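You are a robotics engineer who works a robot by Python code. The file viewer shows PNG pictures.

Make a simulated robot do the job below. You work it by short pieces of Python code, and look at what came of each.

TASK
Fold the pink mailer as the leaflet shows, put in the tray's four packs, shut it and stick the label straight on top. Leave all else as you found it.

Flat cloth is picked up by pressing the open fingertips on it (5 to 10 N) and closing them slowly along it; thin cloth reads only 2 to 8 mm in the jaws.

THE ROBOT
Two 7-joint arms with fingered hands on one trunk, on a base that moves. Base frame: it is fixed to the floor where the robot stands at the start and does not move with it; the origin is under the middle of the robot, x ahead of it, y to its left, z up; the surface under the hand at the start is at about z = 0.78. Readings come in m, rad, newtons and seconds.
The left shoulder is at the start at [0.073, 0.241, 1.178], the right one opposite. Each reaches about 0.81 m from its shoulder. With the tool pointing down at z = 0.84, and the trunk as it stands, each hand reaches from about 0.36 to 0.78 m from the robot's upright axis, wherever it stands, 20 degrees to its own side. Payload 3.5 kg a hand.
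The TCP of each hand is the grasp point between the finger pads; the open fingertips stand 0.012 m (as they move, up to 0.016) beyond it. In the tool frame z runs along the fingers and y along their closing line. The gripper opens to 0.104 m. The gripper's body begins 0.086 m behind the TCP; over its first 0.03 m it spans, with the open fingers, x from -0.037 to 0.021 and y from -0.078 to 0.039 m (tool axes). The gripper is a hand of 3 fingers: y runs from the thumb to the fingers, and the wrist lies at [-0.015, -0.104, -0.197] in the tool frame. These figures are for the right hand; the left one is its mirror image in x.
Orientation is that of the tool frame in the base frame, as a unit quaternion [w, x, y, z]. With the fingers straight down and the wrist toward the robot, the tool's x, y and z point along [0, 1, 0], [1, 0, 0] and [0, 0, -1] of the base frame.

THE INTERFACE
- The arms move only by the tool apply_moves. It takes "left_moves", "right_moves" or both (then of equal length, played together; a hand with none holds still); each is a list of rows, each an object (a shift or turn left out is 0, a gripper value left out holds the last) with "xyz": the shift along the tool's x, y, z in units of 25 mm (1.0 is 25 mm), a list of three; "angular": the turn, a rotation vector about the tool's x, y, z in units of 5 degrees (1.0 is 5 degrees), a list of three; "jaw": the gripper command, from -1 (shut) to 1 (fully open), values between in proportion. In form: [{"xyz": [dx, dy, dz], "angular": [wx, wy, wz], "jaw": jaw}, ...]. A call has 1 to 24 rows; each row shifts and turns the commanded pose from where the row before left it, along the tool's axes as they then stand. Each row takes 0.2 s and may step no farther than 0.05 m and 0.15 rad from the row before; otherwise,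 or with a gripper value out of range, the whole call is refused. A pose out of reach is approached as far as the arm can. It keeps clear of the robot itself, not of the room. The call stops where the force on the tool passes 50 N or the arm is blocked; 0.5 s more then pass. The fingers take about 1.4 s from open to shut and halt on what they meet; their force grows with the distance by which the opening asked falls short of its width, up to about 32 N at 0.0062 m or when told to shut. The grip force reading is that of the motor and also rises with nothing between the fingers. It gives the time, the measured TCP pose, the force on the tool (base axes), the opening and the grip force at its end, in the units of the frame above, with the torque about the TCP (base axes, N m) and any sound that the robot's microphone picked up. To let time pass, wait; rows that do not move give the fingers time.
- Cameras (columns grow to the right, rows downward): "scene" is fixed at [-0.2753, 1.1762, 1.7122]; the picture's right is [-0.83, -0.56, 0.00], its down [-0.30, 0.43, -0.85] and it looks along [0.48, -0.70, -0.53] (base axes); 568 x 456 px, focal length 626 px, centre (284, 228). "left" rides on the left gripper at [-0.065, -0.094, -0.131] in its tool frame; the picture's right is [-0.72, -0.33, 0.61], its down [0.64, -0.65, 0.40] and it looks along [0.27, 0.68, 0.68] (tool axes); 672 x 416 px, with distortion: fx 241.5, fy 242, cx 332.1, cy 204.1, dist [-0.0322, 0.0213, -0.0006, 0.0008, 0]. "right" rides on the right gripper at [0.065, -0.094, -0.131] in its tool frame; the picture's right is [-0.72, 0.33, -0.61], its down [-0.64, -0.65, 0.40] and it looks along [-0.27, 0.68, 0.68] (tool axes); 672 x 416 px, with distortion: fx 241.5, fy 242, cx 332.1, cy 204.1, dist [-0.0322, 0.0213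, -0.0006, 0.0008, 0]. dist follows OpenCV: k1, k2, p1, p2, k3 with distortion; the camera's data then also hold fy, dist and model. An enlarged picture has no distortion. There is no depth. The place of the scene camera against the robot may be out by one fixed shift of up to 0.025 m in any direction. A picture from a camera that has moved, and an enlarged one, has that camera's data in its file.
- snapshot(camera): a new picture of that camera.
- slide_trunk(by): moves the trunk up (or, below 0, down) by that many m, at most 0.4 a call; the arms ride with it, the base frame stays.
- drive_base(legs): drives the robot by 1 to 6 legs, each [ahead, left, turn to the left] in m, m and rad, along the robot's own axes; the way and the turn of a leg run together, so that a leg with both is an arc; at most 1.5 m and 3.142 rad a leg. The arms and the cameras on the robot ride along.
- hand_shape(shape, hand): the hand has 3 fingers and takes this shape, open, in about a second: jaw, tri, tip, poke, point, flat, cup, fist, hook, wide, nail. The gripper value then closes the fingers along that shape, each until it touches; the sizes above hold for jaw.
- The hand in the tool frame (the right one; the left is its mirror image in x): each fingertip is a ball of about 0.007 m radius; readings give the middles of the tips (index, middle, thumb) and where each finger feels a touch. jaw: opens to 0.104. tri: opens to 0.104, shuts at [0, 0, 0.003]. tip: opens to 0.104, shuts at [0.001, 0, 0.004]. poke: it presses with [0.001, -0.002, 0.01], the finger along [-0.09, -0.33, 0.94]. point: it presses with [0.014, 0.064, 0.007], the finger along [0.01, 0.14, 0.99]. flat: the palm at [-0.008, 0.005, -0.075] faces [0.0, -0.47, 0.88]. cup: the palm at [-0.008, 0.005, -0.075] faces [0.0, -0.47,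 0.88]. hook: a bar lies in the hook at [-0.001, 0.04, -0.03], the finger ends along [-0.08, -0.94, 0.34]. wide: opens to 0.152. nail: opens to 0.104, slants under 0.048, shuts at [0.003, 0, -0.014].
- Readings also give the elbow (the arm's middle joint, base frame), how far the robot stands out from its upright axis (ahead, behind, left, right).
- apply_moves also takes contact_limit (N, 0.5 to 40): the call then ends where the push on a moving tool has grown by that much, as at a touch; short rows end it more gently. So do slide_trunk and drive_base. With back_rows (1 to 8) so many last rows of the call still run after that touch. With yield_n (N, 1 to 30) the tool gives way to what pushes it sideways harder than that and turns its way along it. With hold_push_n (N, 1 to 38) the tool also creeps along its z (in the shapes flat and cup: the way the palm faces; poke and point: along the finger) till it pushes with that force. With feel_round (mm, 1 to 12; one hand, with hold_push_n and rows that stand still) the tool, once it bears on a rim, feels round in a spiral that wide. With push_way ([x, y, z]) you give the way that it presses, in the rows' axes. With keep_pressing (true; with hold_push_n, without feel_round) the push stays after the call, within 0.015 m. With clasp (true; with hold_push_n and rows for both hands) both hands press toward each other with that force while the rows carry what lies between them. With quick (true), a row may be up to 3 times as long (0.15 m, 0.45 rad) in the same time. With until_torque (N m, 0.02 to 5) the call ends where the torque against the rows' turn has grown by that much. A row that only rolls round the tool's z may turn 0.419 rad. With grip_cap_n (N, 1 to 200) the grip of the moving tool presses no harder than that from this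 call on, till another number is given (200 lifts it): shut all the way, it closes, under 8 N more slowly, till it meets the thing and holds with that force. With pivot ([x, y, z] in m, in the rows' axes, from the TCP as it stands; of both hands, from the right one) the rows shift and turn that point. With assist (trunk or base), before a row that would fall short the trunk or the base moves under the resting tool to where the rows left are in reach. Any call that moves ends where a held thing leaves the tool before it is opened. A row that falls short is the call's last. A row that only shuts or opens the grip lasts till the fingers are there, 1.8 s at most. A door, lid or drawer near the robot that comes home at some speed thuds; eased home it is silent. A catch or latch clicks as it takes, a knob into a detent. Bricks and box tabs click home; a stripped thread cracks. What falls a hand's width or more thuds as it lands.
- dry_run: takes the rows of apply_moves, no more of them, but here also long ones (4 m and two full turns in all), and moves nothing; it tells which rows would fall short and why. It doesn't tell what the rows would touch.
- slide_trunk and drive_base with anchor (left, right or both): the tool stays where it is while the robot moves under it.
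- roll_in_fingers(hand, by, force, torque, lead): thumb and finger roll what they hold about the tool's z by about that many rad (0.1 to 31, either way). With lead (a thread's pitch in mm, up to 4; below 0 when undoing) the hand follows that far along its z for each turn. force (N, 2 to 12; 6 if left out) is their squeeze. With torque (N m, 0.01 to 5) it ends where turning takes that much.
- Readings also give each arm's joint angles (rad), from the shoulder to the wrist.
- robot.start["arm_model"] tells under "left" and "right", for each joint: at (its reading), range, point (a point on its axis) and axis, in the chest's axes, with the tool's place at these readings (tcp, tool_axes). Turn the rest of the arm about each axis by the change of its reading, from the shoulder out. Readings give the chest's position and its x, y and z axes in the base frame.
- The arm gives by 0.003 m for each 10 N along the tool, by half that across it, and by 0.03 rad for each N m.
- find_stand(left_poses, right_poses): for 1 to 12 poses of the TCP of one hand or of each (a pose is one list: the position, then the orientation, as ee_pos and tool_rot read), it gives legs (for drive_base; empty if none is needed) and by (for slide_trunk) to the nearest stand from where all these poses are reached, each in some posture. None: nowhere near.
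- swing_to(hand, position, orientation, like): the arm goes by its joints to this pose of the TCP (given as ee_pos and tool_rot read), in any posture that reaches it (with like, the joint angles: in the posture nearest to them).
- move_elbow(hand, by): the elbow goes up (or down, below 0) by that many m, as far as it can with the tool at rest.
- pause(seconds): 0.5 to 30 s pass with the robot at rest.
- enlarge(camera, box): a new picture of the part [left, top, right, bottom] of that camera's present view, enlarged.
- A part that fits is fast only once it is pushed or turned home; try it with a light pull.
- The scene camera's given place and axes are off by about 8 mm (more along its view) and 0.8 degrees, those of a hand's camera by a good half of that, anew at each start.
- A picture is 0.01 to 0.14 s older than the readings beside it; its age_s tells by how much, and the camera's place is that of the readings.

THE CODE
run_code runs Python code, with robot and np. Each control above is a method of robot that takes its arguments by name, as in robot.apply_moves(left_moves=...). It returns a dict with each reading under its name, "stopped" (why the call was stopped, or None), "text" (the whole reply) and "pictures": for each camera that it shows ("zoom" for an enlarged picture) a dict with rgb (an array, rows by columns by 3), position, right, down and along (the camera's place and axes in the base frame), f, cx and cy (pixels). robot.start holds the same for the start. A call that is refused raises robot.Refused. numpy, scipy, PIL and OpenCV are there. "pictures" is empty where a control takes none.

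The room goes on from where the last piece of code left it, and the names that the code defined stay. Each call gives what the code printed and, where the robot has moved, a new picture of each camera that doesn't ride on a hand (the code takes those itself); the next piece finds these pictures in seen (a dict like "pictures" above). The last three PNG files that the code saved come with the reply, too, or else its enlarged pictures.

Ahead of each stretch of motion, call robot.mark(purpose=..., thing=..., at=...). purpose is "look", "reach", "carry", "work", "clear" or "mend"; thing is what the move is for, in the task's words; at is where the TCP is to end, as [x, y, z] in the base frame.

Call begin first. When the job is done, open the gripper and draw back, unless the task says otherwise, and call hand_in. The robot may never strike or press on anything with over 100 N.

Request:
begin()

```text
The code runs in /workdir/runs/start0.
time: 0.0
left_ee_pos: [0.4344, 0.3658, 0.8942]
left_tool_rot: [0.0, 0.707, 0.707, 0.0]
left_ft_force: [-0.2, 0.3, -0.2]
left_moment: [-0.01, 0.03, -0.02]
left_gripper_width: 0.1037
left_finger_force: 0.1
left_shape: jaw
left_fingertips: [[-0.0053, 0.0583, 0.0031], [0.011, 0.0583, 0.0044], [-0.0001, -0.0596, 0.0017]]
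left_joint angles: [0.101, 0.784, 0.176, 2.241, 0.705, -1.491, 0.349]
left_elbow: [0.0905, 0.4579, 0.9673]
right_ee_pos: [0.5643, -0.0648, 0.8726]
right_tool_rot: [0.0, 0.707, 0.707, 0.0]
right_ft_force: [0.1, -0.3, 0.2]
right_moment: [0.01, 0.0, 0.01]
right_gripper_width: 0.1038
right_finger_force: 0.0
right_shape: jaw
right_fingertips: [[0.0053, 0.0579, 0.0031], [-0.0113, 0.0591, 0.0041], [-0.0001, -0.0585, 0.0016]]
right_joint angles: [1.182, 0.374, -1.225, 1.672, 0.492, -1.47, 1.152]
right_elbow: [0.3297, -0.3265, 1.0356]
trunk travel left (down, up): [-0.275, 0.479]
robot x, y, heading: [-0.0008, -0.0025, -0.001]
stands out: [0.639, 0.24, 0.532, 0.393]
chest position: [0.053, 0.0006, 1.1824]
chest axes: [[0.989, 0.0, -0.1482], [0.0, 1.0, 0.0], [0.1482, 0.0, 0.989]]
at 0 s; pictures: scene
```

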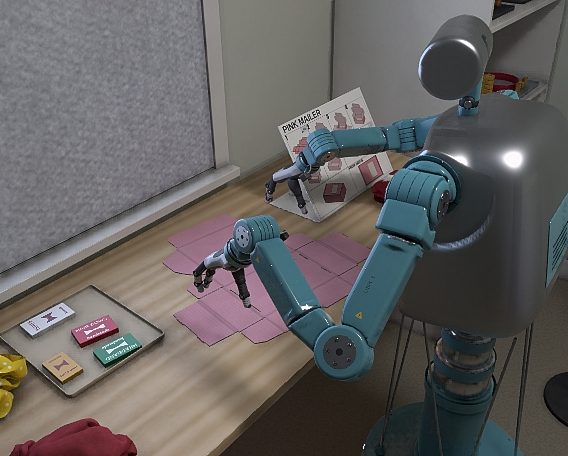

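```python
from PIL import Image
import os
print(os.getcwd())
print(robot.start.keys())
def save(p,name):
    Image.fromarray(np.asarray(p['rgb']).astype(np.uint8)).save(name)
r=robot.enlarge(camera='scene',box=[265,80,405,230]); print(r['text']); save(r['pictures']['zoom'],'leaf.png')
r=robot.snapshot(camera='left'); L0=r['pictures']['left']; save(L0,'l.png'); print({k:v for k,v in L0.items() if k!='rgb'})
r=robot.snapshot(camera='right'); R0=r['pictures']['right']; save(R0,'r.png'); print({k:v for k,v in R0.items() if k!='rgb'})
print(robot.start['arm_model'])
```

```text
/workdir/runs/start0
dict_keys(['stopped', 'text', 'time', 'left_ee_pos', 'left_tool_rot', 'left_ft_force', 'left_moment', 'left_gripper_width', 'left_finger_force', 'left_shape', 'left_fingertips', 'left_joint angles', 'left_elbow', 'right_ee_pos', 'right_tool_rot', 'right_ft_force', 'right_moment', 'right_gripper_width', 'right_finger_force', 'right_shape', 'right_fingertips', 'right_joint angles', 'right_elbow', 'trunk travel left (down, up)', 'robot x, y, heading', 'stands out', 'chest position', 'chest axes', 'pictures', 'arm_model'])
3.04 times; it has an f, cx and cy of its own
{'position': array([0.3392, 0.2996, 1.0241]), 'right': array([-0.3256, -0.7192, -0.6138]), 'down': array([-0.6525,  0.6407, -0.4045]), 'along': array([ 0.6843,  0.2688, -0.6779]), 'f': 241.5, 'cx': 332.1, 'cy': 204.1, 'fy': 242.0, 'dist': array([-0.0322,  0.0213, -0.0006,  0.0008,  0.    ]), 'model': 'radial', 'age_s': 0.03}
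{'position': array([ 4.6900e-01, -1.0000e-03,  1.0046e+00]), 'right': array([ 0.3247, -0.7198,  0.6135]), 'down': array([-0.6527, -0.64  , -0.4056]), 'along': array([ 0.6845, -0.2687, -0.6776]), 'f': 241.5, 'cx': 332.1, 'cy': 204.1, 'fy': 242.0, 'dist': array([-0.0322,  0.0213, -0.0006,  0.0008,  0.    ]), 'model': 'radial', 'age_s': 0.053}
{'left': {'at': [0.10071, 0.78365, 0.17558, 2.24083, 0.70529, -1.48981, 0.34959], 'range': [[-1.15192, 2.96706], [-0.40143, 2.56563], [-2.56563, 2.56563], [0.03491, 2.51327], [-2.86234, 2.86234], [-2.00713, 2.00713], [-3.00197, 3.00197]], 'point': [[0.02, 0.1735, 0.0], [0.02, 0.2405, 0.0], [0.0265, 0.3044, -0.0638], [0.0693, 0.457, -0.2062], [0.1517, 0.4446, -0.1636], [0.2869, 0.38, -0.0479], [0.3261, 0.38, -0.0864]], 'axis': [[0.0, -1.0, 0.0], [0.9949, 0.0, 0.1006], [-0.0713, -0.7058, 0.7048], [0.2437, -0.6975, -0.6739], [-0.7139, 0.3413, -0.6115], [-0.24, -0.9395, -0.2442], [-0.7134, 0.0001, 0.7007]], 'slides': [False, False, False, False, False, False, False], 'tcp': [0.4194, 0.3649, -0.2275], 'tool_axes': [[0.0, 1.0, -0.0002], [0.989, 0.0001, 0.1481], [0.1481, -0.0002, -0.989]]}, 'right': {'at': [1.18176, 0.37298, -1.22574, 1.67255, 0.49166, -1.46992, 1.15122], 'range': [[-1.15192, 2.96706], [-0.40143, 2.56563], [-2.56563, 2.56563], [0.03491, 2.51327], [-2.86234, 2.86234], [-2.00713, 2.00713], [-3.00197, 3.00197]], 'point': [[0.02, -0.1735, 0.0], [0.02, -0.2405, 0.0], [0.098, -0.2735, -0.032], [0.2927, -0.3252, -0.1013], [0.3503, -0.2521, -0.0914], [0.4177, -0.0801, -0.0502], [0.4569, -0.0801, -0.0887]], 'axis': [[0.0, -1.0, 0.0], [-0.3793, 0.0, -0.9253], [0.8617, -0.3644, -0.3532], [0.2429, -0.315, 0.9175], [0.3558, 0.9088, 0.2179], [0.6401, -0.4068, 0.6517], [0.7133, -0.0003, -0.7009]], 'slides': [False, False, False, False, False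, False, False], 'tcp': [0.5501, -0.0651, -0.2298], 'tool_axes': [[-0.0002, 1.0, -0.0007], [0.989, 0.0003, 0.1479], [0.1479, -0.0007, -0.989]]}}
at 0 s; pictures: leaf.png, l.png, r.png
```

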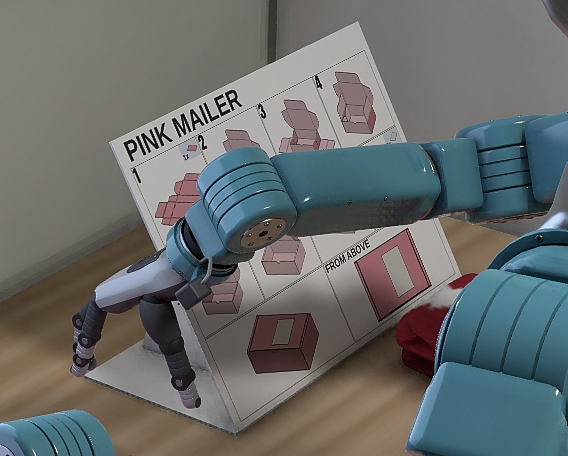

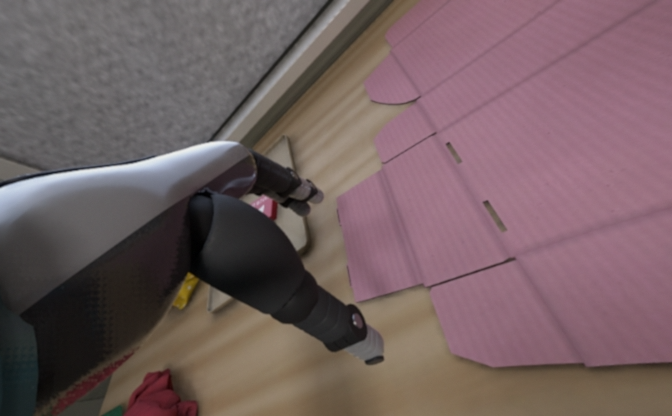

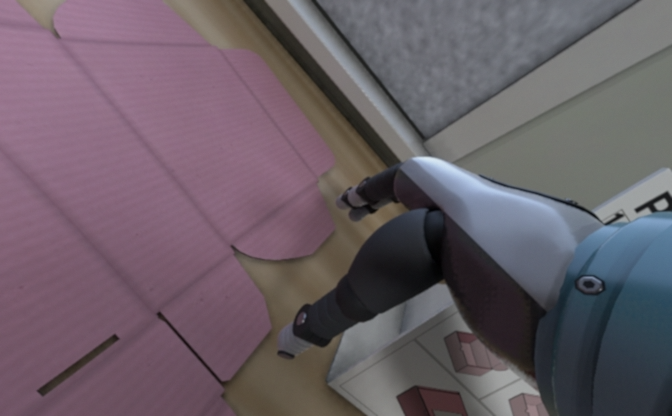

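```python
S0=robot.start['pictures']['scene']
print({k:v for k,v in S0.items() if k!='rgb'})
r=robot.enlarge(camera='scene',box=[150,195,390,355]); Z1=r['pictures']['zoom']; save(Z1,'z1.png');print({k:v for k,v in Z1.items() if k!='rgb'},Z1['rgb'].shape)
r=robot.enlarge(camera='scene',box=[0,270,180,410]); Z2=r['pictures']['zoom']; save(Z2,'z2.png')
r=robot.enlarge(camera='scene',box=[300,85,395,160]); Z3=r['pictures']['zoom']; save(Z3,'z3.png')
```

```text
{'position': array([-0.2753,  1.1762,  1.7122]), 'right': array([-0.8251, -0.5649,  0.    ]), 'down': array([-0.2973,  0.4342, -0.8503]), 'along': array([ 0.4804, -0.7016, -0.5262]), 'f': 626.4, 'cx': 284.0, 'cy': 228.0, 'age_s': 0.104}
{'position': array([-0.2753,  1.1762,  1.7122]), 'right': array([-0.8251, -0.5649,  0.    ]), 'down': array([-0.2973,  0.4342, -0.8503]), 'along': array([ 0.4804, -0.7016, -0.5262]), 'f': 1482.5, 'cx': 317.1, 'cy': 116.8, 'age_s': 0.104} (456, 568, 3)
at 0 s; pictures: z1.png, z2.png, z3.png
```

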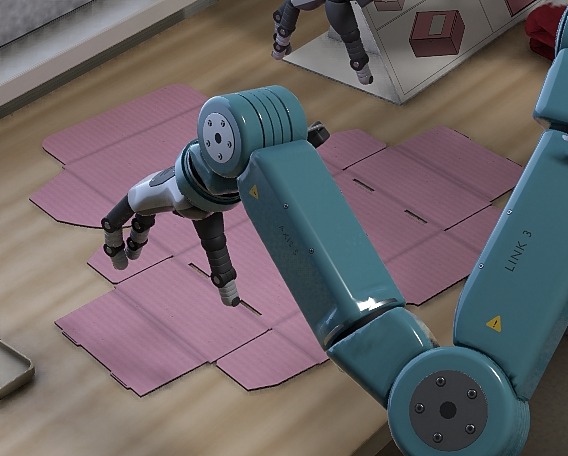

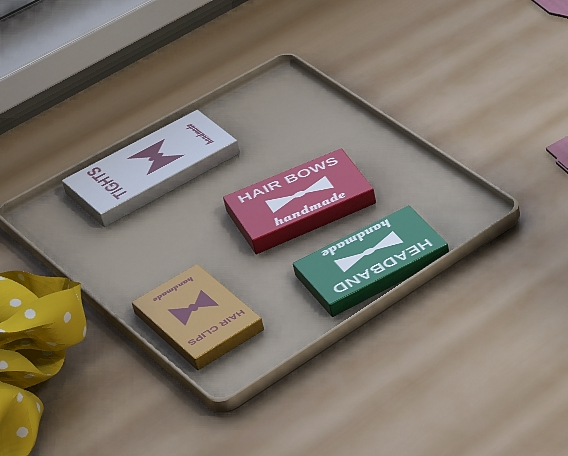

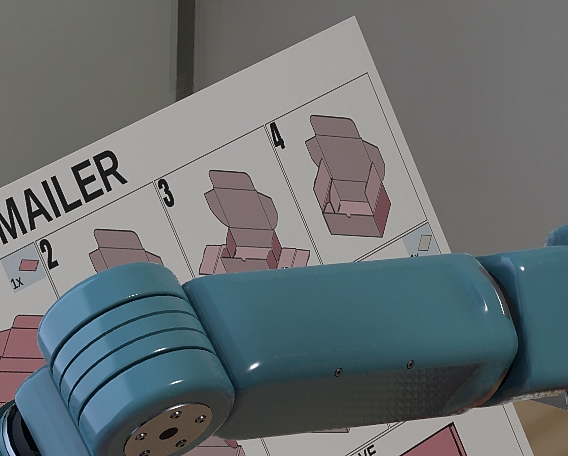

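```python
import cv2
from scipy.spatial.transform import Rotation as Rot
def proj(p,P):
    P=np.asarray(P,float); d=P-np.asarray(p['position'])
    x=d@np.asarray(p['right']); y=d@np.asarray(p['down']); z=d@np.asarray(p['along'])
    z=np.where(z>1e-4,z,np.nan)
    x=x/z;y=y/z
    if p.get('dist') is not None:
        k1,k2,p1,p2,k3=p['dist']; r2=x*x+y*y; rad=1+k1*r2+k2*r2*r2+k3*r2**3
        x,y=x*rad+2*p1*x*y+p2*(r2+2*x*x), y*rad+p1*(r2+2*y*y)+2*p2*x*y
    return np.stack([p['f']*x+p['cx'],p.get('fy',p['f'])*y+p['cy']],-1)
def ray(p,uv):
    u,v=uv
    x=(u-p['cx'])/p['f']; y=(v-p['cy'])/p.get('fy',p['f'])
    if p.get('dist') is not None:
        K=np.array([[p['f'],0,p['cx']],[0,p['fy'],p['cy']],[0,0,1]])
        x,y=cv2.undistortPointsIter(np.array([[[u,v]]],float),K,np.array(p['dist'],float),None,None,(3,100,1e-9))[0,0]
    d=x*np.asarray(p['right'])+y*np.asarray(p['down'])+np.asarray(p['along'])
    return np.asarray(p['position'],float),d/np.linalg.norm(d)
def hit(p,uv,z=0.78):
    o,d=ray(p,uv); return o+d*(z-o[2])/d[2]
def ortho(p,xr,yr,z=0.78,res=0.001,grid=0.05):
    xs=np.arange(xr[1],xr[0],-res); ys=np.arange(yr[1],yr[0],-res)
    X,Y=np.meshgrid(xs,ys,indexing='ij')
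    uv=proj(p,np.stack([X,Y,np.full_like(X,z)],-1)); uv=np.nan_to_num(uv,nan=-1000).astype(np.float32)
    im=cv2.remap(np.ascontiguousarray(p['rgb']).astype(np.uint8),uv[...,0],uv[...,1],cv2.INTER_CUBIC)
    if grid:
        for x in np.arange(np.ceil(xr[0]/grid)*grid,xr[1],grid):
            r_=int(round((xr[1]-x)/res)); cv2.line(im,(0,r_),(12,r_),(255,255,0),1); cv2.putText(im,'%.2f'%x,(14,r_+4),0,0.35,(255,255,0),1)
            for y in np.arange(np.ceil(yr[0]/grid)*grid,yr[1],grid):
                c=int(round((yr[1]-y)/res)); cv2.drawMarker(im,(c,r_),(0,255,255),0,5,1)
        for y in np.arange(np.ceil(yr[0]/grid)*grid,yr[1],grid):
            c=int(round((yr[1]-y)/res)); cv2.putText(im,'%.2f'%y,(c-14,12),0,0.35,(255,255,0),1)
    return im
def sv(im,name): Image.fromarray(im).save(name)
sv(ortho(S0,(0.2,0.95),(-0.6,1.0),res=0.0015,grid=0.1),'o1.png')
sv(ortho(L0,(0.25,0.85),(-0.2,0.6),res=0.001),'o2.png')
sv(ortho(R0,(0.25,0.85),(-0.3,0.5),res=0.001),'o3.png')
```

```text
at 0 s; pictures: o1.png, o2.png, o3.png
```

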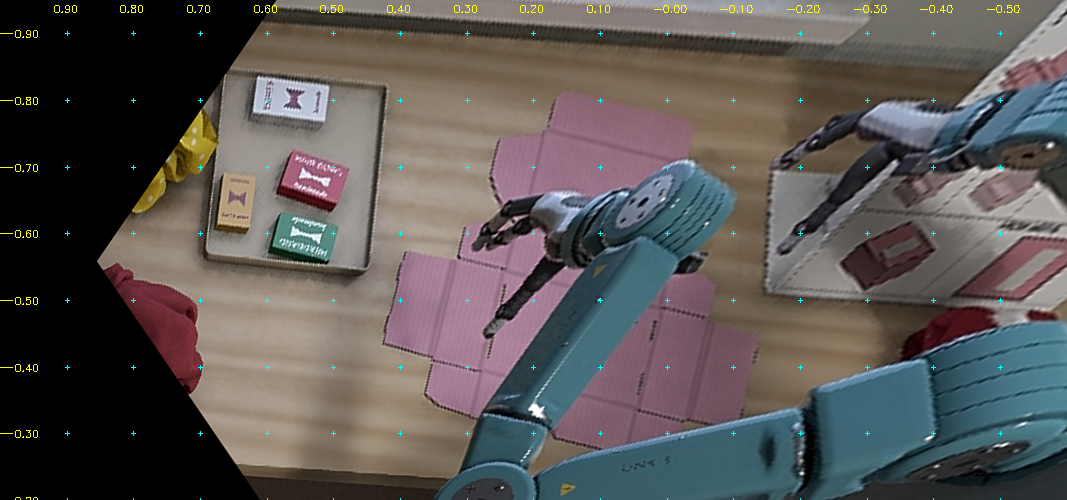

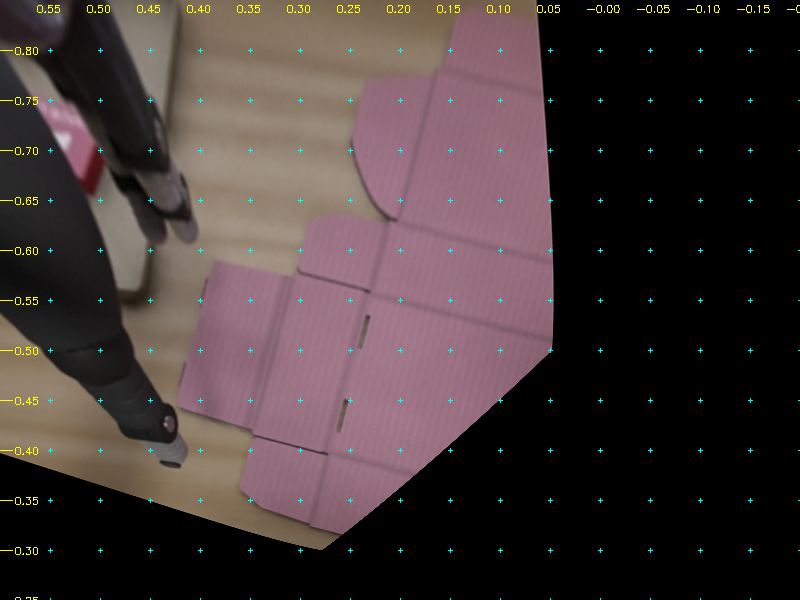

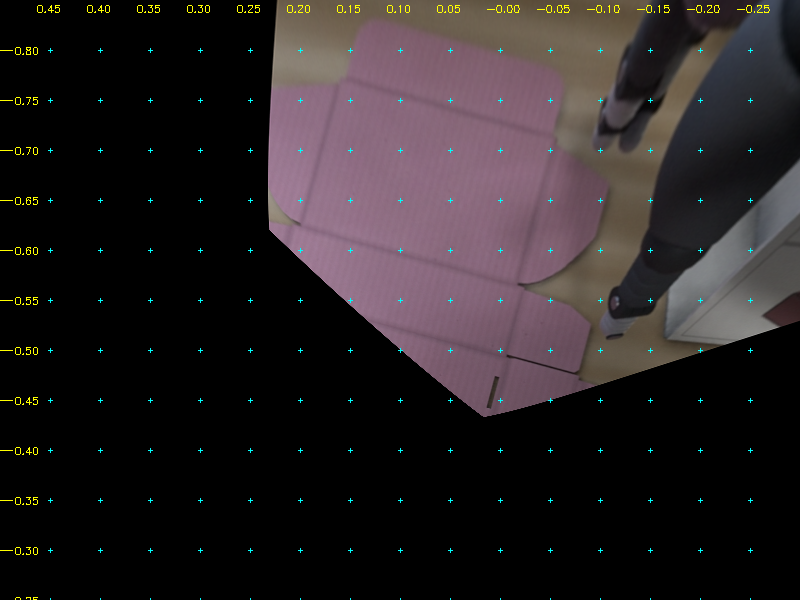

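```python
r=robot.enlarge(camera='scene',box=[340,120,440,220]); save(r['pictures']['zoom'],'z1.png')
r=robot.enlarge(camera='right',box=[320,260,672,416]); save(r['pictures']['zoom'],'z2.png')
r=robot.enlarge(camera='scene',box=[295,150,390,226]); save(r['pictures']['zoom'],'z3.png')
```

```text
at 0 s; pictures: z1.png, z2.png, z3.png
```

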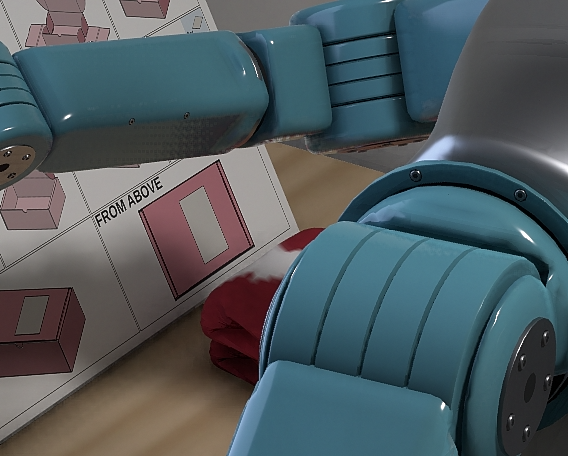

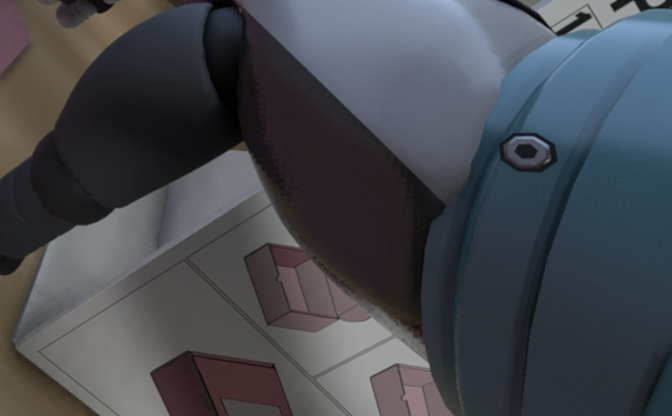

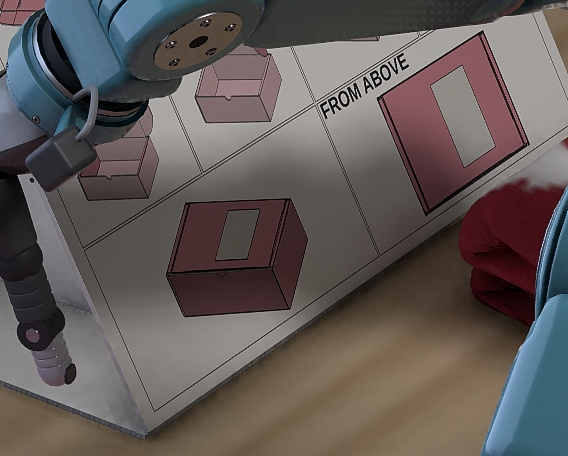

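```python
r=robot.enlarge(camera='left',box=[310,130,560,380]); save(r['pictures']['zoom'],'z1.png'); ZL=r['pictures']['zoom']
r=robot.enlarge(camera='scene',box=[165,275,275,355]); save(r['pictures']['zoom'],'z2.png'); ZS1=r['pictures']['zoom']
r=robot.enlarge(camera='scene',box=[280,222,380,302]); save(r['pictures']['zoom'],'z3.png'); ZS2=r['pictures']['zoom']
```

```text
at 0 s; pictures: z1.png, z2.png, z3.png
```

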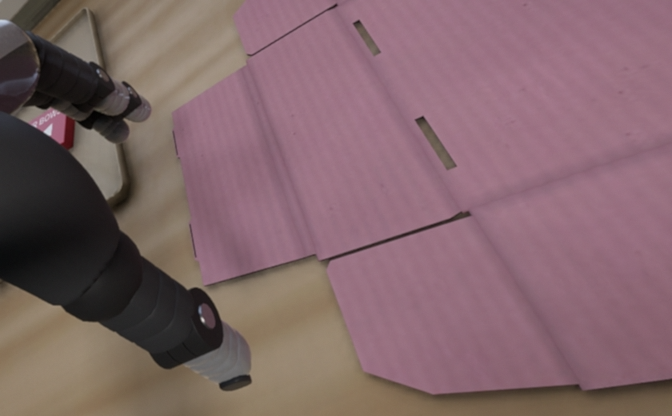

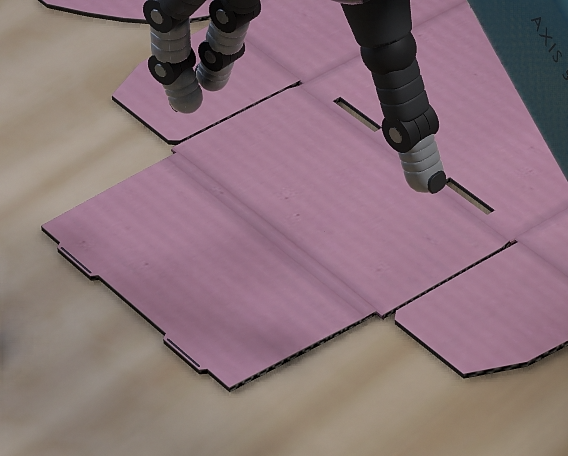

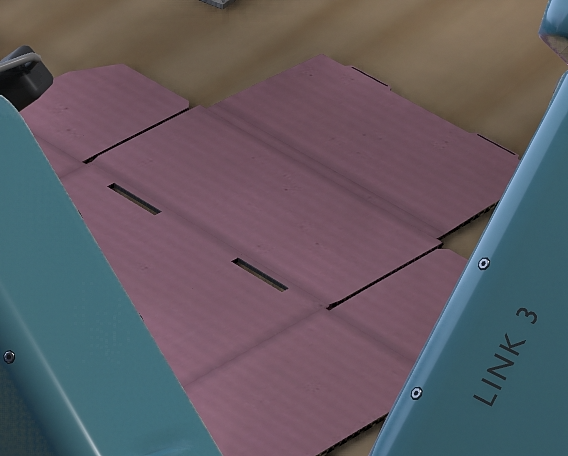

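```python
def Rq(q): return Rot.from_quat([q[1],q[2],q[3],q[0]]).as_matrix()
def tips(st,h):
    R=Rq(st[h+'_tool_rot']); return np.array(st[h+'_ee_pos'])+np.array(st[h+'_fingertips'])@R.T
def tri(obs):
    A=np.zeros((3,3));b=np.zeros(3);rs=[]
    for p,uv in obs:
        o,d=ray(p,uv);M=np.eye(3)-np.outer(d,d);A+=M;b+=M@o;rs.append((o,M))
    X=np.linalg.solve(A,b); return X,[float(np.linalg.norm(M@(X-o))) for o,M in rs]
np.set_printoptions(precision=4,suppress=True,linewidth=160)
st=robot.start
pairs={'in_far':((172,111),(42,228)),'in_near':((205,285),(231,387)),'slotA_far':((356,21),(336,98)),'slotB_near':((452,167),(491,211)),
'fslit':((468,213),(515,241)),'bslit':((337,6),(300,82)),'fear2':((364,371),(465,373)),'fear3':((436,394),(526,362)),'bear1':((248,54),(173,141)),'outw':((319,260),(384,316))}
for k,(a,b) in pairs.items():
    print(k,*tri([(ZL,a),(ZS1,b)]))
def draw(p,pts,scale=1,col=(0,255,0)):
    im=np.ascontiguousarray(p['rgb']).astype(np.uint8).copy()
    if scale!=1: im=cv2.resize(im,None,fx=scale,fy=scale,interpolation=cv2.INTER_CUBIC)
    for P in pts:
        uv=proj(p,P)
        if np.all(np.isfinite(uv)) and np.abs(uv).max()<5000:
            cv2.drawMarker(im,(int(round(uv[0]*scale)),int(round(uv[1]*scale))),col,0,8,1)
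    return im
print(proj(ZS1,tips(st,'left')))
r=robot.enlarge(camera='scene',box=[245,160,340,236]); ZS3=r['pictures']['zoom']
print(proj(ZS3,tips(st,'right')))
print(proj(ZL,tips(st,'left')))
sv(draw(ZS1,tips(st,'left'),2),'a.png'); sv(draw(ZS3,tips(st,'right'),2),'b.png'); sv(draw(ZL,tips(st,'left'),2),'c.png')
```

```text
in_far [0.5843 0.3851 0.7763] [0.007126879770136953, 0.0071268797701369594]
in_near [0.4404 0.4225 0.7778] [0.0035651268499029727, 0.00356512684990298]
slotA_far [0.5387 0.2292 0.7676] [0.00429344571360837, 0.004293445713608257]
slotB_near [0.4207 0.2604 0.77  ] [0.0006891777685897631, 0.0006891777685896568]
fslit [0.3981 0.2722 0.7711] [0.0001805064347258649, 0.0001805064347258924]
bslit [0.5606 0.2293 0.7686] [0.004651425375834228, 0.004651425375834258]
fear2 [0.3611 0.3606 0.7776] [0.001035739368774931, 0.0010357393687747585]
fear3 [0.343  0.3388 0.7764] [0.0006023713385974557, 0.0006023713385975103]
bear1 [0.5777 0.3027 0.7744] [0.006171377498406935, 0.006171377498407152]
outw [0.4156 0.3485 0.7746] [0.0024749766889819746, 0.002474976688981792]
[[207.2904  51.261 ]
 [182.2182  72.8364]
 [420.8943 152.9598]]
[[141.8415 220.6846]
 [160.412  207.7069]
 [358.7651 283.5593]]
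[[141.9389 108.8788]
 [122.4256 129.3636]
 [230.442  342.1175]]
at 0 s; pictures: a.png, b.png, c.png
```

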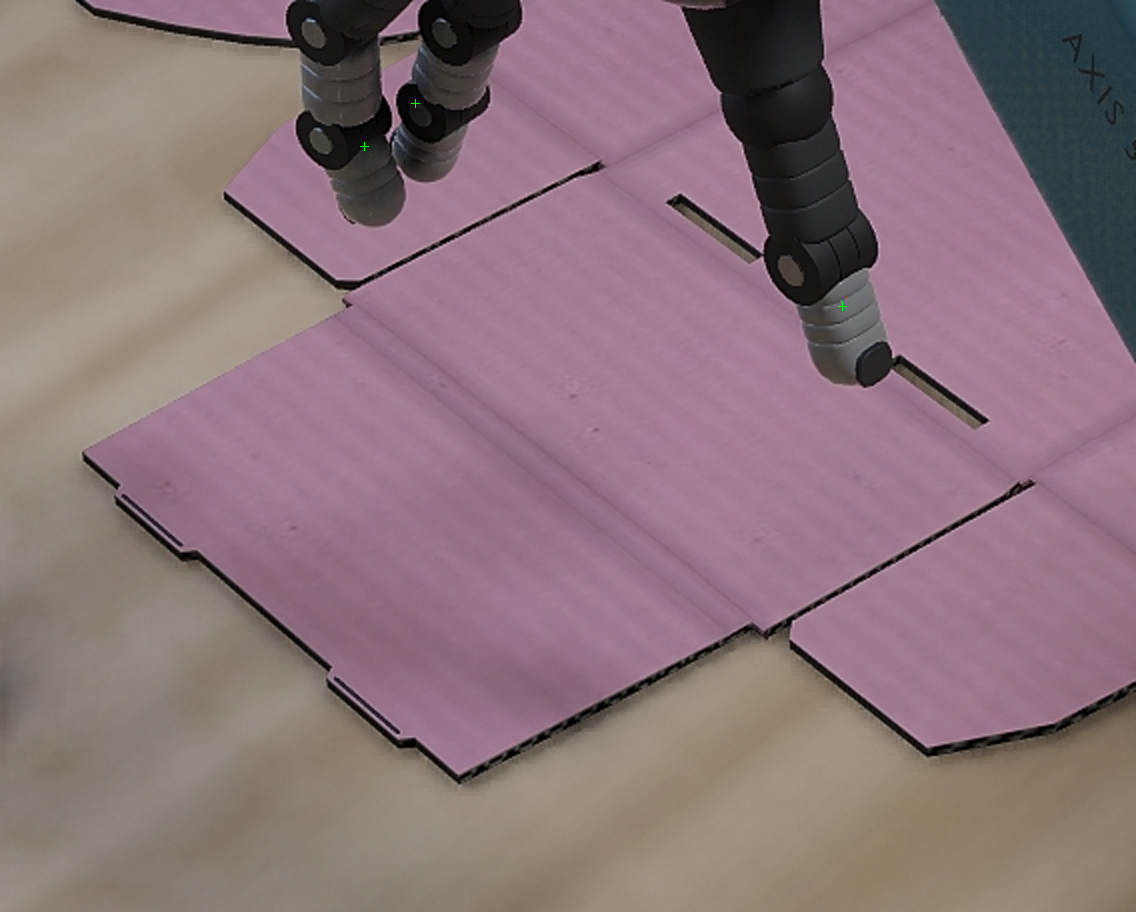

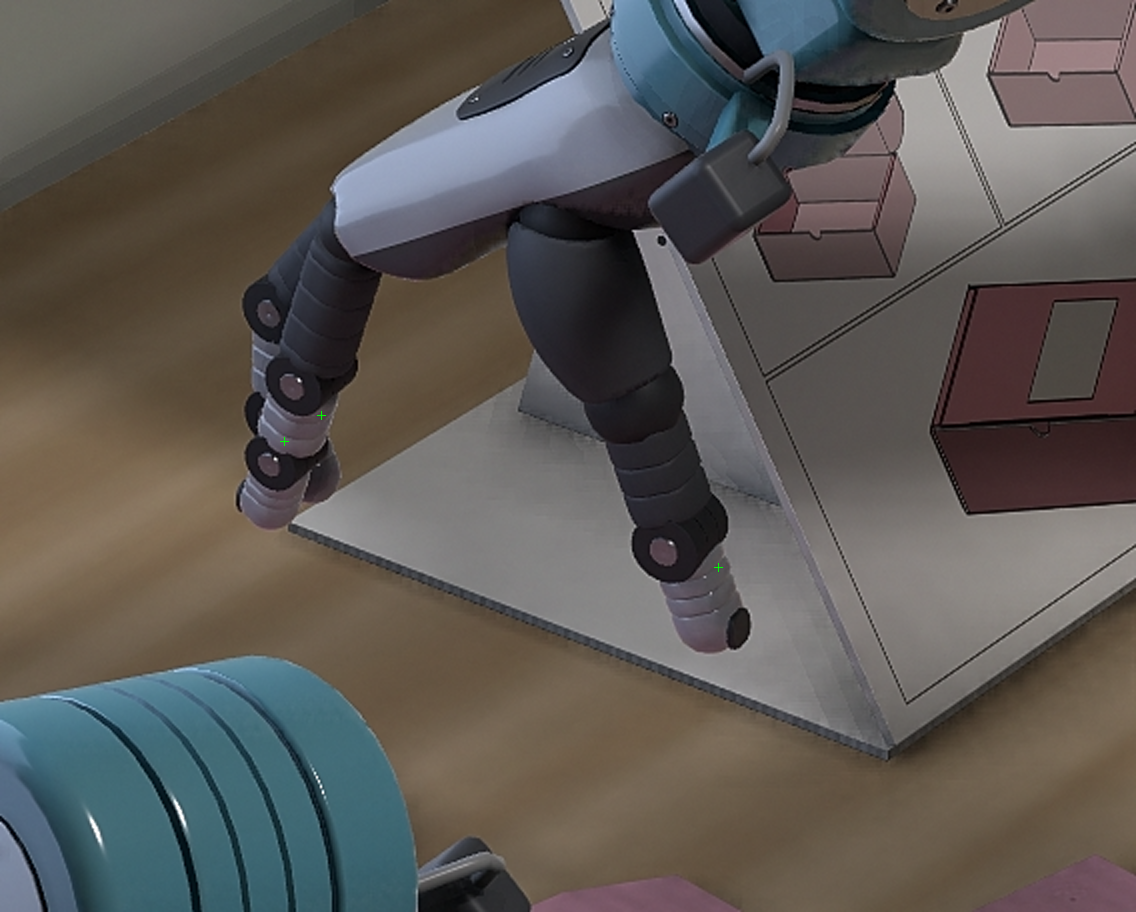

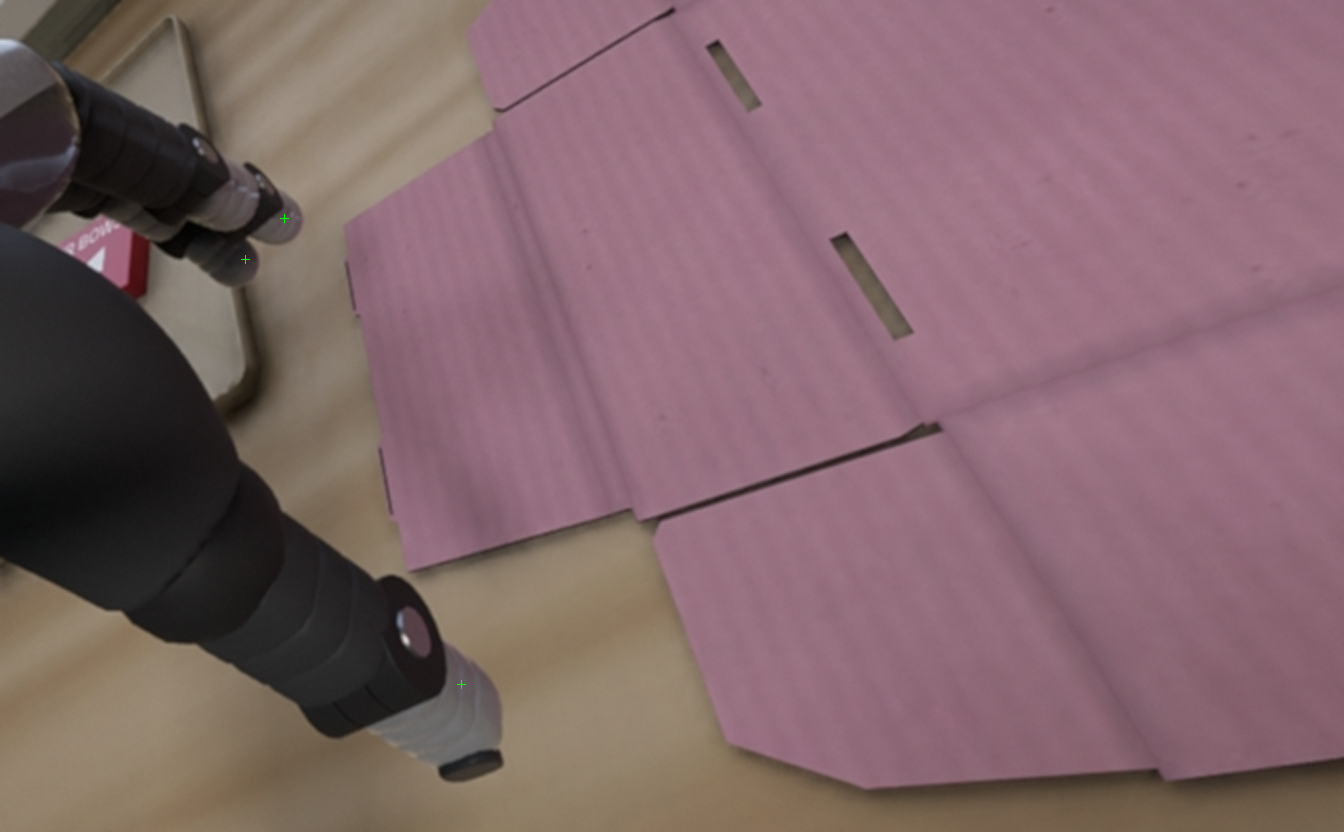

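```python
r=robot.enlarge(camera='right',box=[120,130,400,416]); ZR=r['pictures']['zoom']; sv(draw(ZR,tips(st,'right'),2),'a.png')
r=robot.enlarge(camera='right',box=[20,0,360,210]); ZR2=r['pictures']['zoom']; sv(draw(ZR2,[],2),'b.png')
r=robot.enlarge(camera='scene',box=[155,205,255,285]); ZS4=r['pictures']['zoom']; sv(draw(ZS4,[],2),'c.png')
print(hit(S0,(545,400),0.0),hit(S0,(568,400),0.0),hit(S0,(560,425),0.0))
print(hit(S0,(225,452),0.77),hit(S0,(320,365),0.77),hit(S0,(400,300),0.77))
```

```text
[-0.1514 -0.6669  0.    ] [-0.2197 -0.7136  0.    ] [-0.2249 -0.5799  0.    ]
[0.2374 0.6166 0.77  ] [0.2115 0.3307 0.77  ] [0.1678 0.0341 0.77  ]
at 0 s; pictures: a.png, b.png, c.png
```

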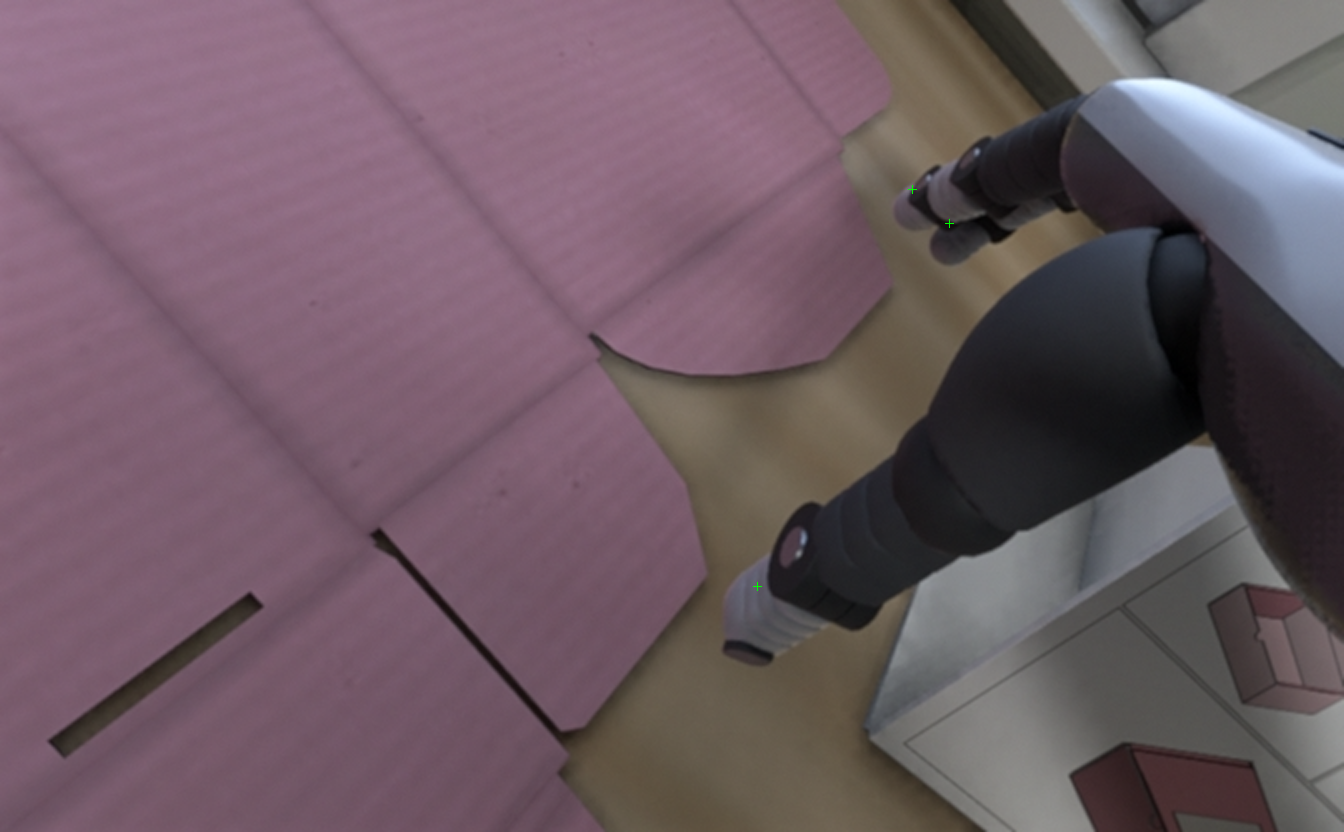

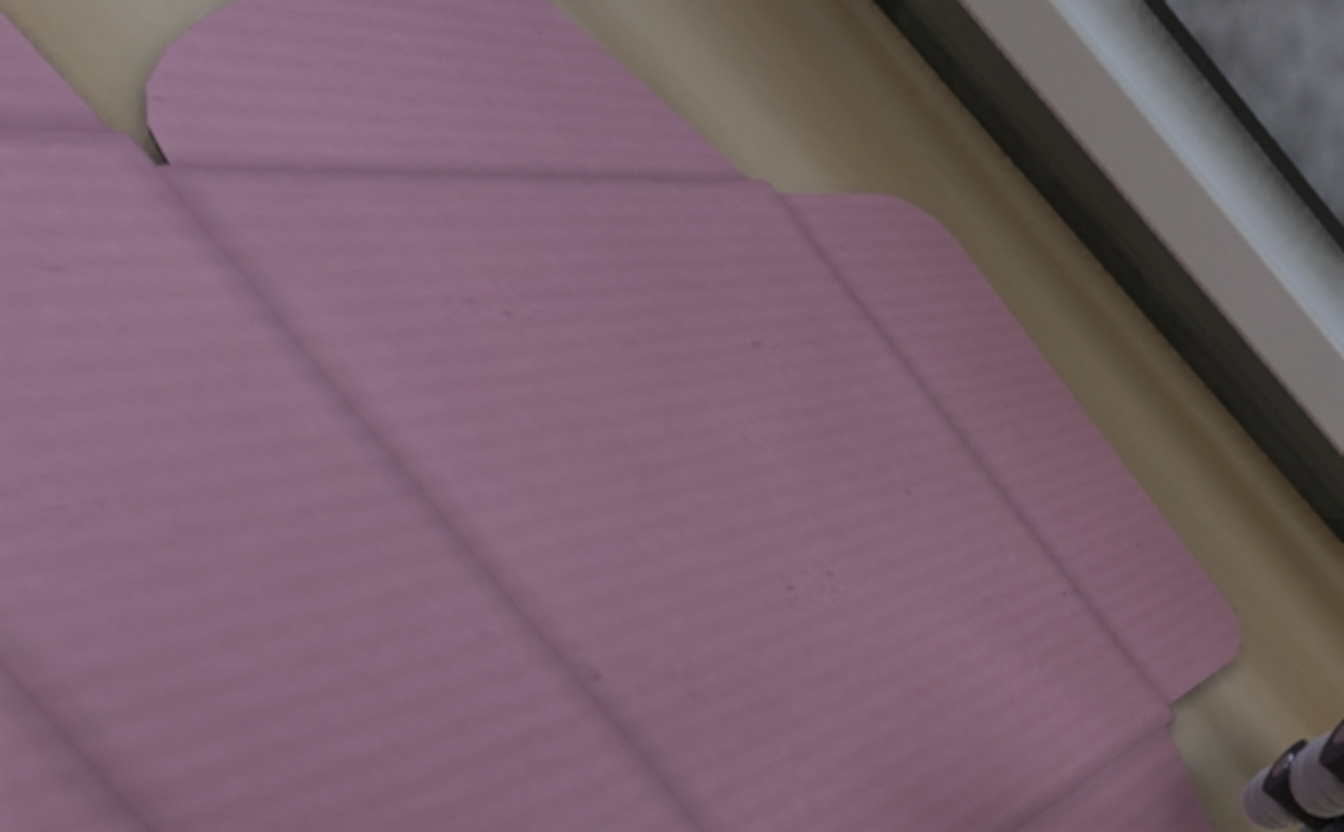

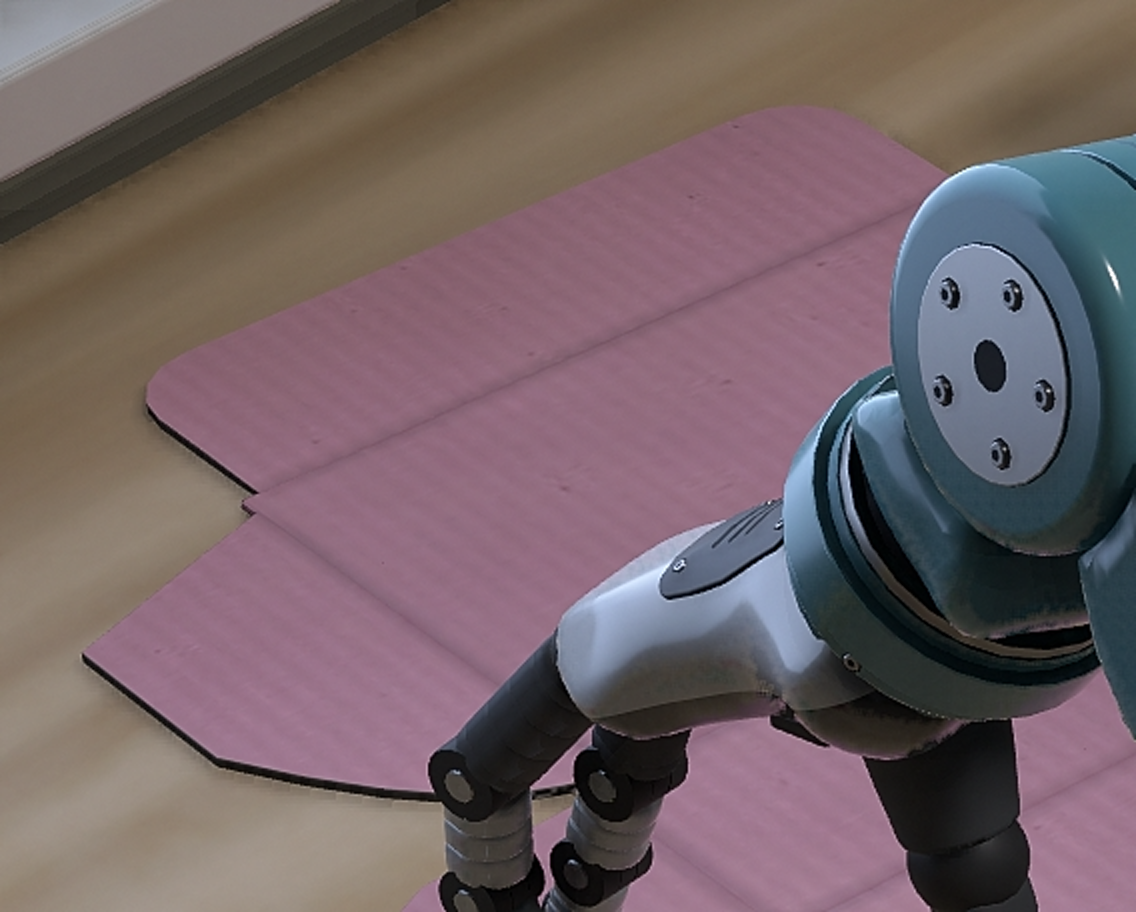

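```python
from scipy.optimize import least_squares
AM=robot.start['arm_model']
def fk_chest(h,q):
    m=AM[h]; R=np.eye(3); t=np.zeros(3); pts=[]
    for i in range(7):
        a=np.array(m['axis'][i]); a/=np.linalg.norm(a); p=np.array(m['point'][i])
        pts.append(R@p+t)
        Ri=Rot.from_rotvec(a*(q[i]-m['at'][i])).as_matrix()
        t=t+R@(p-Ri@p); R=R@Ri
    return R@np.array(m['tcp'])+t, R@np.array(m['tool_axes']).T, np.array(pts)
def chest_of(st): return np.array(st['chest position']),np.array(st['chest axes']).T
def fk(h,q,ch):
    p,R,pts=fk_chest(h,q); return ch[0]+ch[1]@p, ch[1]@R, ch[0]+pts@ch[1].T
ch0=chest_of(st)
for h in('left','right'):
    p,R,pts=fk(h,st[h+'_joint angles'],ch0); print(p,st[h+'_ee_pos']); print(R); print(pts)
def ik(h,p,R,ch,q0,w=0.003):
    rg=np.array(AM[h]['range']); q0=np.clip(q0,rg[:,0]+1e-3,rg[:,1]-1e-3)
    def f(q):
        pp,RR,_=fk(h,q,ch); return np.r_[pp-p,0.2*Rot.from_matrix(RR@R.T).as_rotvec(),w*(q-q0)]
    s=least_squares(f,q0,bounds=(rg[:,0],rg[:,1]),max_nfev=60)
    return s.x,np.linalg.norm(s.fun[:3]),np.linalg.norm(s.fun[3:6])/0.2
def Rz(a): return Rot.from_euler('z',a,degrees=True).as_matrix()
def Ry(a): return Rot.from_euler('y',a,degrees=True).as_matrix()
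def Rx(a): return Rot.from_euler('x',a,degrees=True).as_matrix()
RD=np.array([[0,1,0],[1,0,0],[0,0,-1.]])
for D in (0.44,0.50,0.56):
  for yaw in (0,45,90,135):
    out=[]
    for (u,v) in ((-0.17,0),(0,0),(0.17,0),(0,-0.27),(0,-0.12),(0,0.12),(0.12,-0.19)):
        q,e,ea=ik('right',np.array([D+u,v,0.79]),Rz(yaw)@RD,ch0,np.array(st['right_joint angles']))
        el=fk('right',q,ch0)[2][3]
        out.append('%3.0f/%2.0f'%(e*1000,np.degrees(ea)))
    print(D,yaw,out)
```

```text
[0.434  0.3658 0.8954] [0.4344, 0.3658, 0.8942]
[[-0.0001  1.0001 -0.0004]
 [ 1.      0.0002  0.0011]
 [ 0.0011 -0.0004 -1.0001]]
[[0.0728 0.1741 1.1794]
 [0.0728 0.2411 1.1794]
 [0.0698 0.305  1.1154]
 [0.091  0.4577 0.9683]
 [0.1788 0.4453 0.9983]
 [0.3296 0.3807 1.0927]
 [0.3627 0.3807 1.0488]]
[ 0.5634 -0.0652  0.8737] [0.5643, -0.0648, 0.8726]
[[ 0.002   1.     -0.0003]
 [ 1.     -0.002  -0.0003]
 [-0.0003 -0.0003 -1.    ]]
[[ 0.0728 -0.1729  1.1794]
 [ 0.0728 -0.2399  1.1794]
 [ 0.1452 -0.273   1.1363]
 [ 0.3274 -0.3249  1.039 ]
 [ 0.386  -0.2519  1.0402]
 [ 0.459  -0.08    1.071 ]
 [ 0.4921 -0.0801  1.0271]]
0.44 0 ['  0/ 0', '  0/ 0', '  0/ 0', '  0/ 0', '  0/ 0', '  0/ 0', '  0/ 0']
0.44 45 ['  0/ 0', '  0/ 0', '  0/ 0', '  0/ 0', '  0/ 0', '  0/ 0', '  0/ 0']
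0.44 90 ['  0/ 0', '  0/ 0', '  8/ 2', '  0/ 0', '  0/ 0', '  0/ 0', '  0/ 0']
0.44 135 ['  0/ 0', '  0/ 0', ' 41/13', '  0/ 0', '  0/ 0', '  0/ 0', '  9/ 3']
0.5 0 ['  0/ 0', '  0/ 0', '  0/ 0', '  0/ 0', '  0/ 0', '  0/ 0', '  0/ 0']
0.5 45 ['  0/ 0', '  0/ 0', '  3/ 1', '  0/ 0', '  0/ 0', '  0/ 0', '  0/ 0']
0.5 90 ['  0/ 0', '  0/ 0', ' 36/10', '  0/ 0', '  0/ 0', '  0/ 0', '  6/ 2']
0.5 135 ['  0/ 0', '  0/ 0', ' 68/21', '  0/ 0', '  0/ 0', ' 18/ 6', ' 35/11']
0.56 0 ['  0/ 0', '  0/ 0', ' 29/ 6', '  0/ 0', '  0/ 0', '  0/ 0', '  0/ 0']
0.56 45 ['  0/ 0', '  0/ 0', ' 38/ 8', '  0/ 0', '  0/ 0', '  0/ 0', '  1/ 0']
0.56 90 ['  0/ 0', '  0/ 0', ' 67/18', '  0/ 0', '  0/ 0', '  6/ 2', ' 33/10']
0.56 135 ['  0/ 0', ' 20/ 6', ' 97/28', ' 12/ 4', ' 10/ 3', ' 41/13', ' 61/19']
at 0 s; pictures: none, as the robot has not moved
```

```python
def ch_at(x,y,hd):
    c0=ch0[0]-np.array([-0.0008,-0.0025,0]); R=Rz(hd); return (np.array([x,y,0])+R@c0,R@ch0[1])
C0=np.array([0.445,0.135,0.77]); RB=Rz(-15)
ims=[]
for (x,y,hd) in ((-0.028,0.262,-15),(-0.05,0.15,-5)):
    im=cv2.resize(np.ascontiguousarray(S0['rgb']),None,fx=1,fy=1); ov=im.copy()
    ch=ch_at(x,y,hd)
    for h,sg in (('left',1),('right',-1)):
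        p=C0+RB@np.array([0,sg*0.13,0.05]); R=RB@Rz(-sg*80)@RD
        q,e,ea=ik(h,p,R,ch,np.array(st[h+'_joint angles'])); pp,RR,pts=fk(h,q,ch); print(h,q,e,pts[3])
        for a,b,r_ in ((pts[0],pts[1],.07),(pts[1],pts[3],.05),(pts[3],pts[5],.045),(pts[5],pp,.025)):
            d=np.linalg.norm((a+b)/2-S0['position'])
            cv2.line(ov,tuple(proj(S0,a).astype(int).tolist()),tuple(proj(S0,b).astype(int).tolist()),(255,255,0),int(2*r_*626/d))
    a=np.array([x+0.03,y,1.15]);b=np.array([x,y,0.9]);d=np.linalg.norm(a-S0['position'])
    cv2.line(ov,tuple(proj(S0,a).astype(int).tolist()),tuple(proj(S0,b).astype(int).tolist()),(255,128,0),int(2*.15*626/d))
    ims.append((0.5*im+0.5*ov).astype(np.uint8))
sv(np.hstack(ims),'a.png')
```

```text
left [ 0.6469  0.3266 -0.3892  1.6114  1.0204 -1.5554 -0.8855] 7.583508096589091e-05 [0.2846 0.52   0.9381]
right [ 0.9012  0.6443 -0.9039  1.6115  1.3703 -1.1774 -0.7449] 8.170449822168e-05 [ 0.1201 -0.1923  1.0056]
left [ 0.7681  0.2902 -0.3364  1.3663  1.0683 -1.6609 -1.1757] 0.00011146639977371905 [0.242  0.4465 0.9577]
right [ 0.9818  0.7022 -1.1219  1.7735  1.2315 -0.9899 -0.3449] 7.460332615997699e-05 [ 0.1778 -0.2839  1.0225]
at 0 s; pictures: a.png
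```

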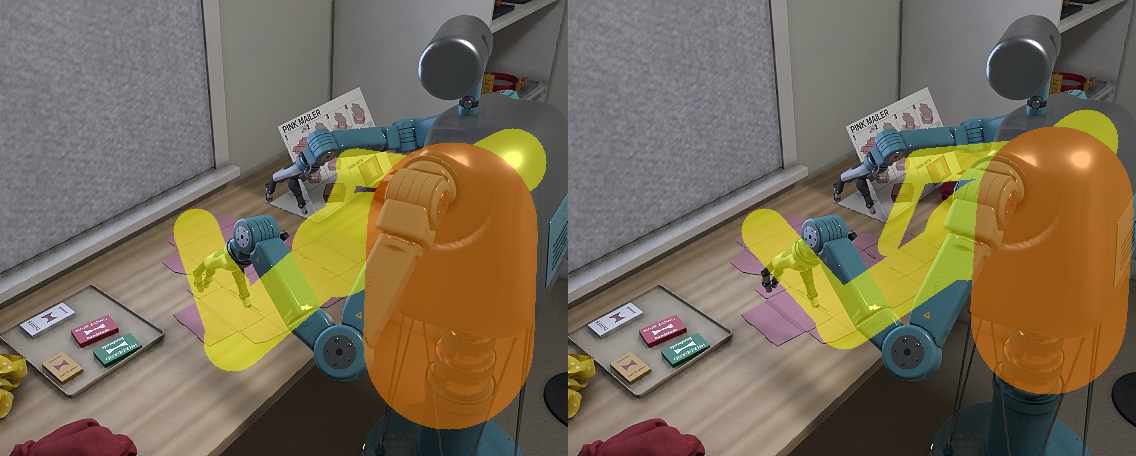

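```python
def leg_to(st,x,y,hd):
    x0,y0,h0=st['robot x, y, heading']; th=np.radians(hd)-h0
    d=Rz(-np.degrees(h0))[:2,:2]@np.array([x-x0,y-y0])
    if abs(th)>1e-4:
        V=np.array([[np.sin(th)/th,-(1-np.cos(th))/th],[(1-np.cos(th))/th,np.sin(th)/th]]); d=np.linalg.solve(V,d)
    return [float(d[0]),float(d[1]),float(th)]
lg=leg_to(st,-0.028,0.261,-15); print(lg)
robot.mark(purpose='reach',thing='pink mailer',at=[0.50,0.053,0.873])
st=robot.drive_base(legs=[lg]); print(st['text'])
st1=st
L1=robot.snapshot(camera='left')['pictures']['left']; R1=robot.snapshot(camera='right')['pictures']['right']
save(L1,'l.png'); save(R1,'r.png')
r=robot.enlarge(camera='scene',box=[265,80,405,230]); save(r['pictures']['zoom'],'leaf.png')
```

```text
[-0.06166440112526592, 0.2583963722772844, -0.2607993877991494]
time: 2.2
left_ee_pos: [0.4853, 0.5029, 0.8933]
left_tool_rot: [0.0, 0.793, 0.609, -0.001]
left_ft_force: [-0.5, 0.0, -0.4]
left_moment: [0.03, 0.01, 0.03]
left_gripper_width: 0.1037
left_finger_force: 0.0
left_shape: jaw
left_fingertips: [[-0.0053, 0.0583, 0.0031], [0.011, 0.0583, 0.0044], [-0.0001, -0.0596, 0.0017]]
left_joint angles: [0.101, 0.784, 0.176, 2.241, 0.705, -1.491, 0.349]
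left_elbow: [0.1794, 0.6779, 0.9696]
right_ee_pos: [0.499, 0.0532, 0.8715]
right_tool_rot: [0.001, 0.792, 0.61, -0.001]
right_ft_force: [-0.1, 0.0, -0.3]
right_moment: [0.0, 0.0, 0.0]
right_gripper_width: 0.1038
right_finger_force: 0.0
right_shape: jaw
right_fingertips: [[0.0053, 0.0579, 0.0031], [-0.0113, 0.0591, 0.0041], [-0.0001, -0.0585, 0.0016]]
right_joint angles: [1.182, 0.374, -1.225, 1.672, 0.492, -1.47, 1.152]
right_elbow: [0.2045, -0.1392, 1.036]
trunk travel left (down, up): [-0.275, 0.479]
robot x, y, heading: [-0.0256, 0.2621, -0.26]
stands out: [0.639, 0.24, 0.532, 0.393]
chest position: [0.0232, 0.2473, 1.1805]
chest axes: [[0.9556, -0.2548, -0.1481], [0.2576, 0.9663, -0.0003], [0.1432, -0.0379, 0.989]]
at 2 s; pictures: scene, l.png, r.png, leaf.png
```

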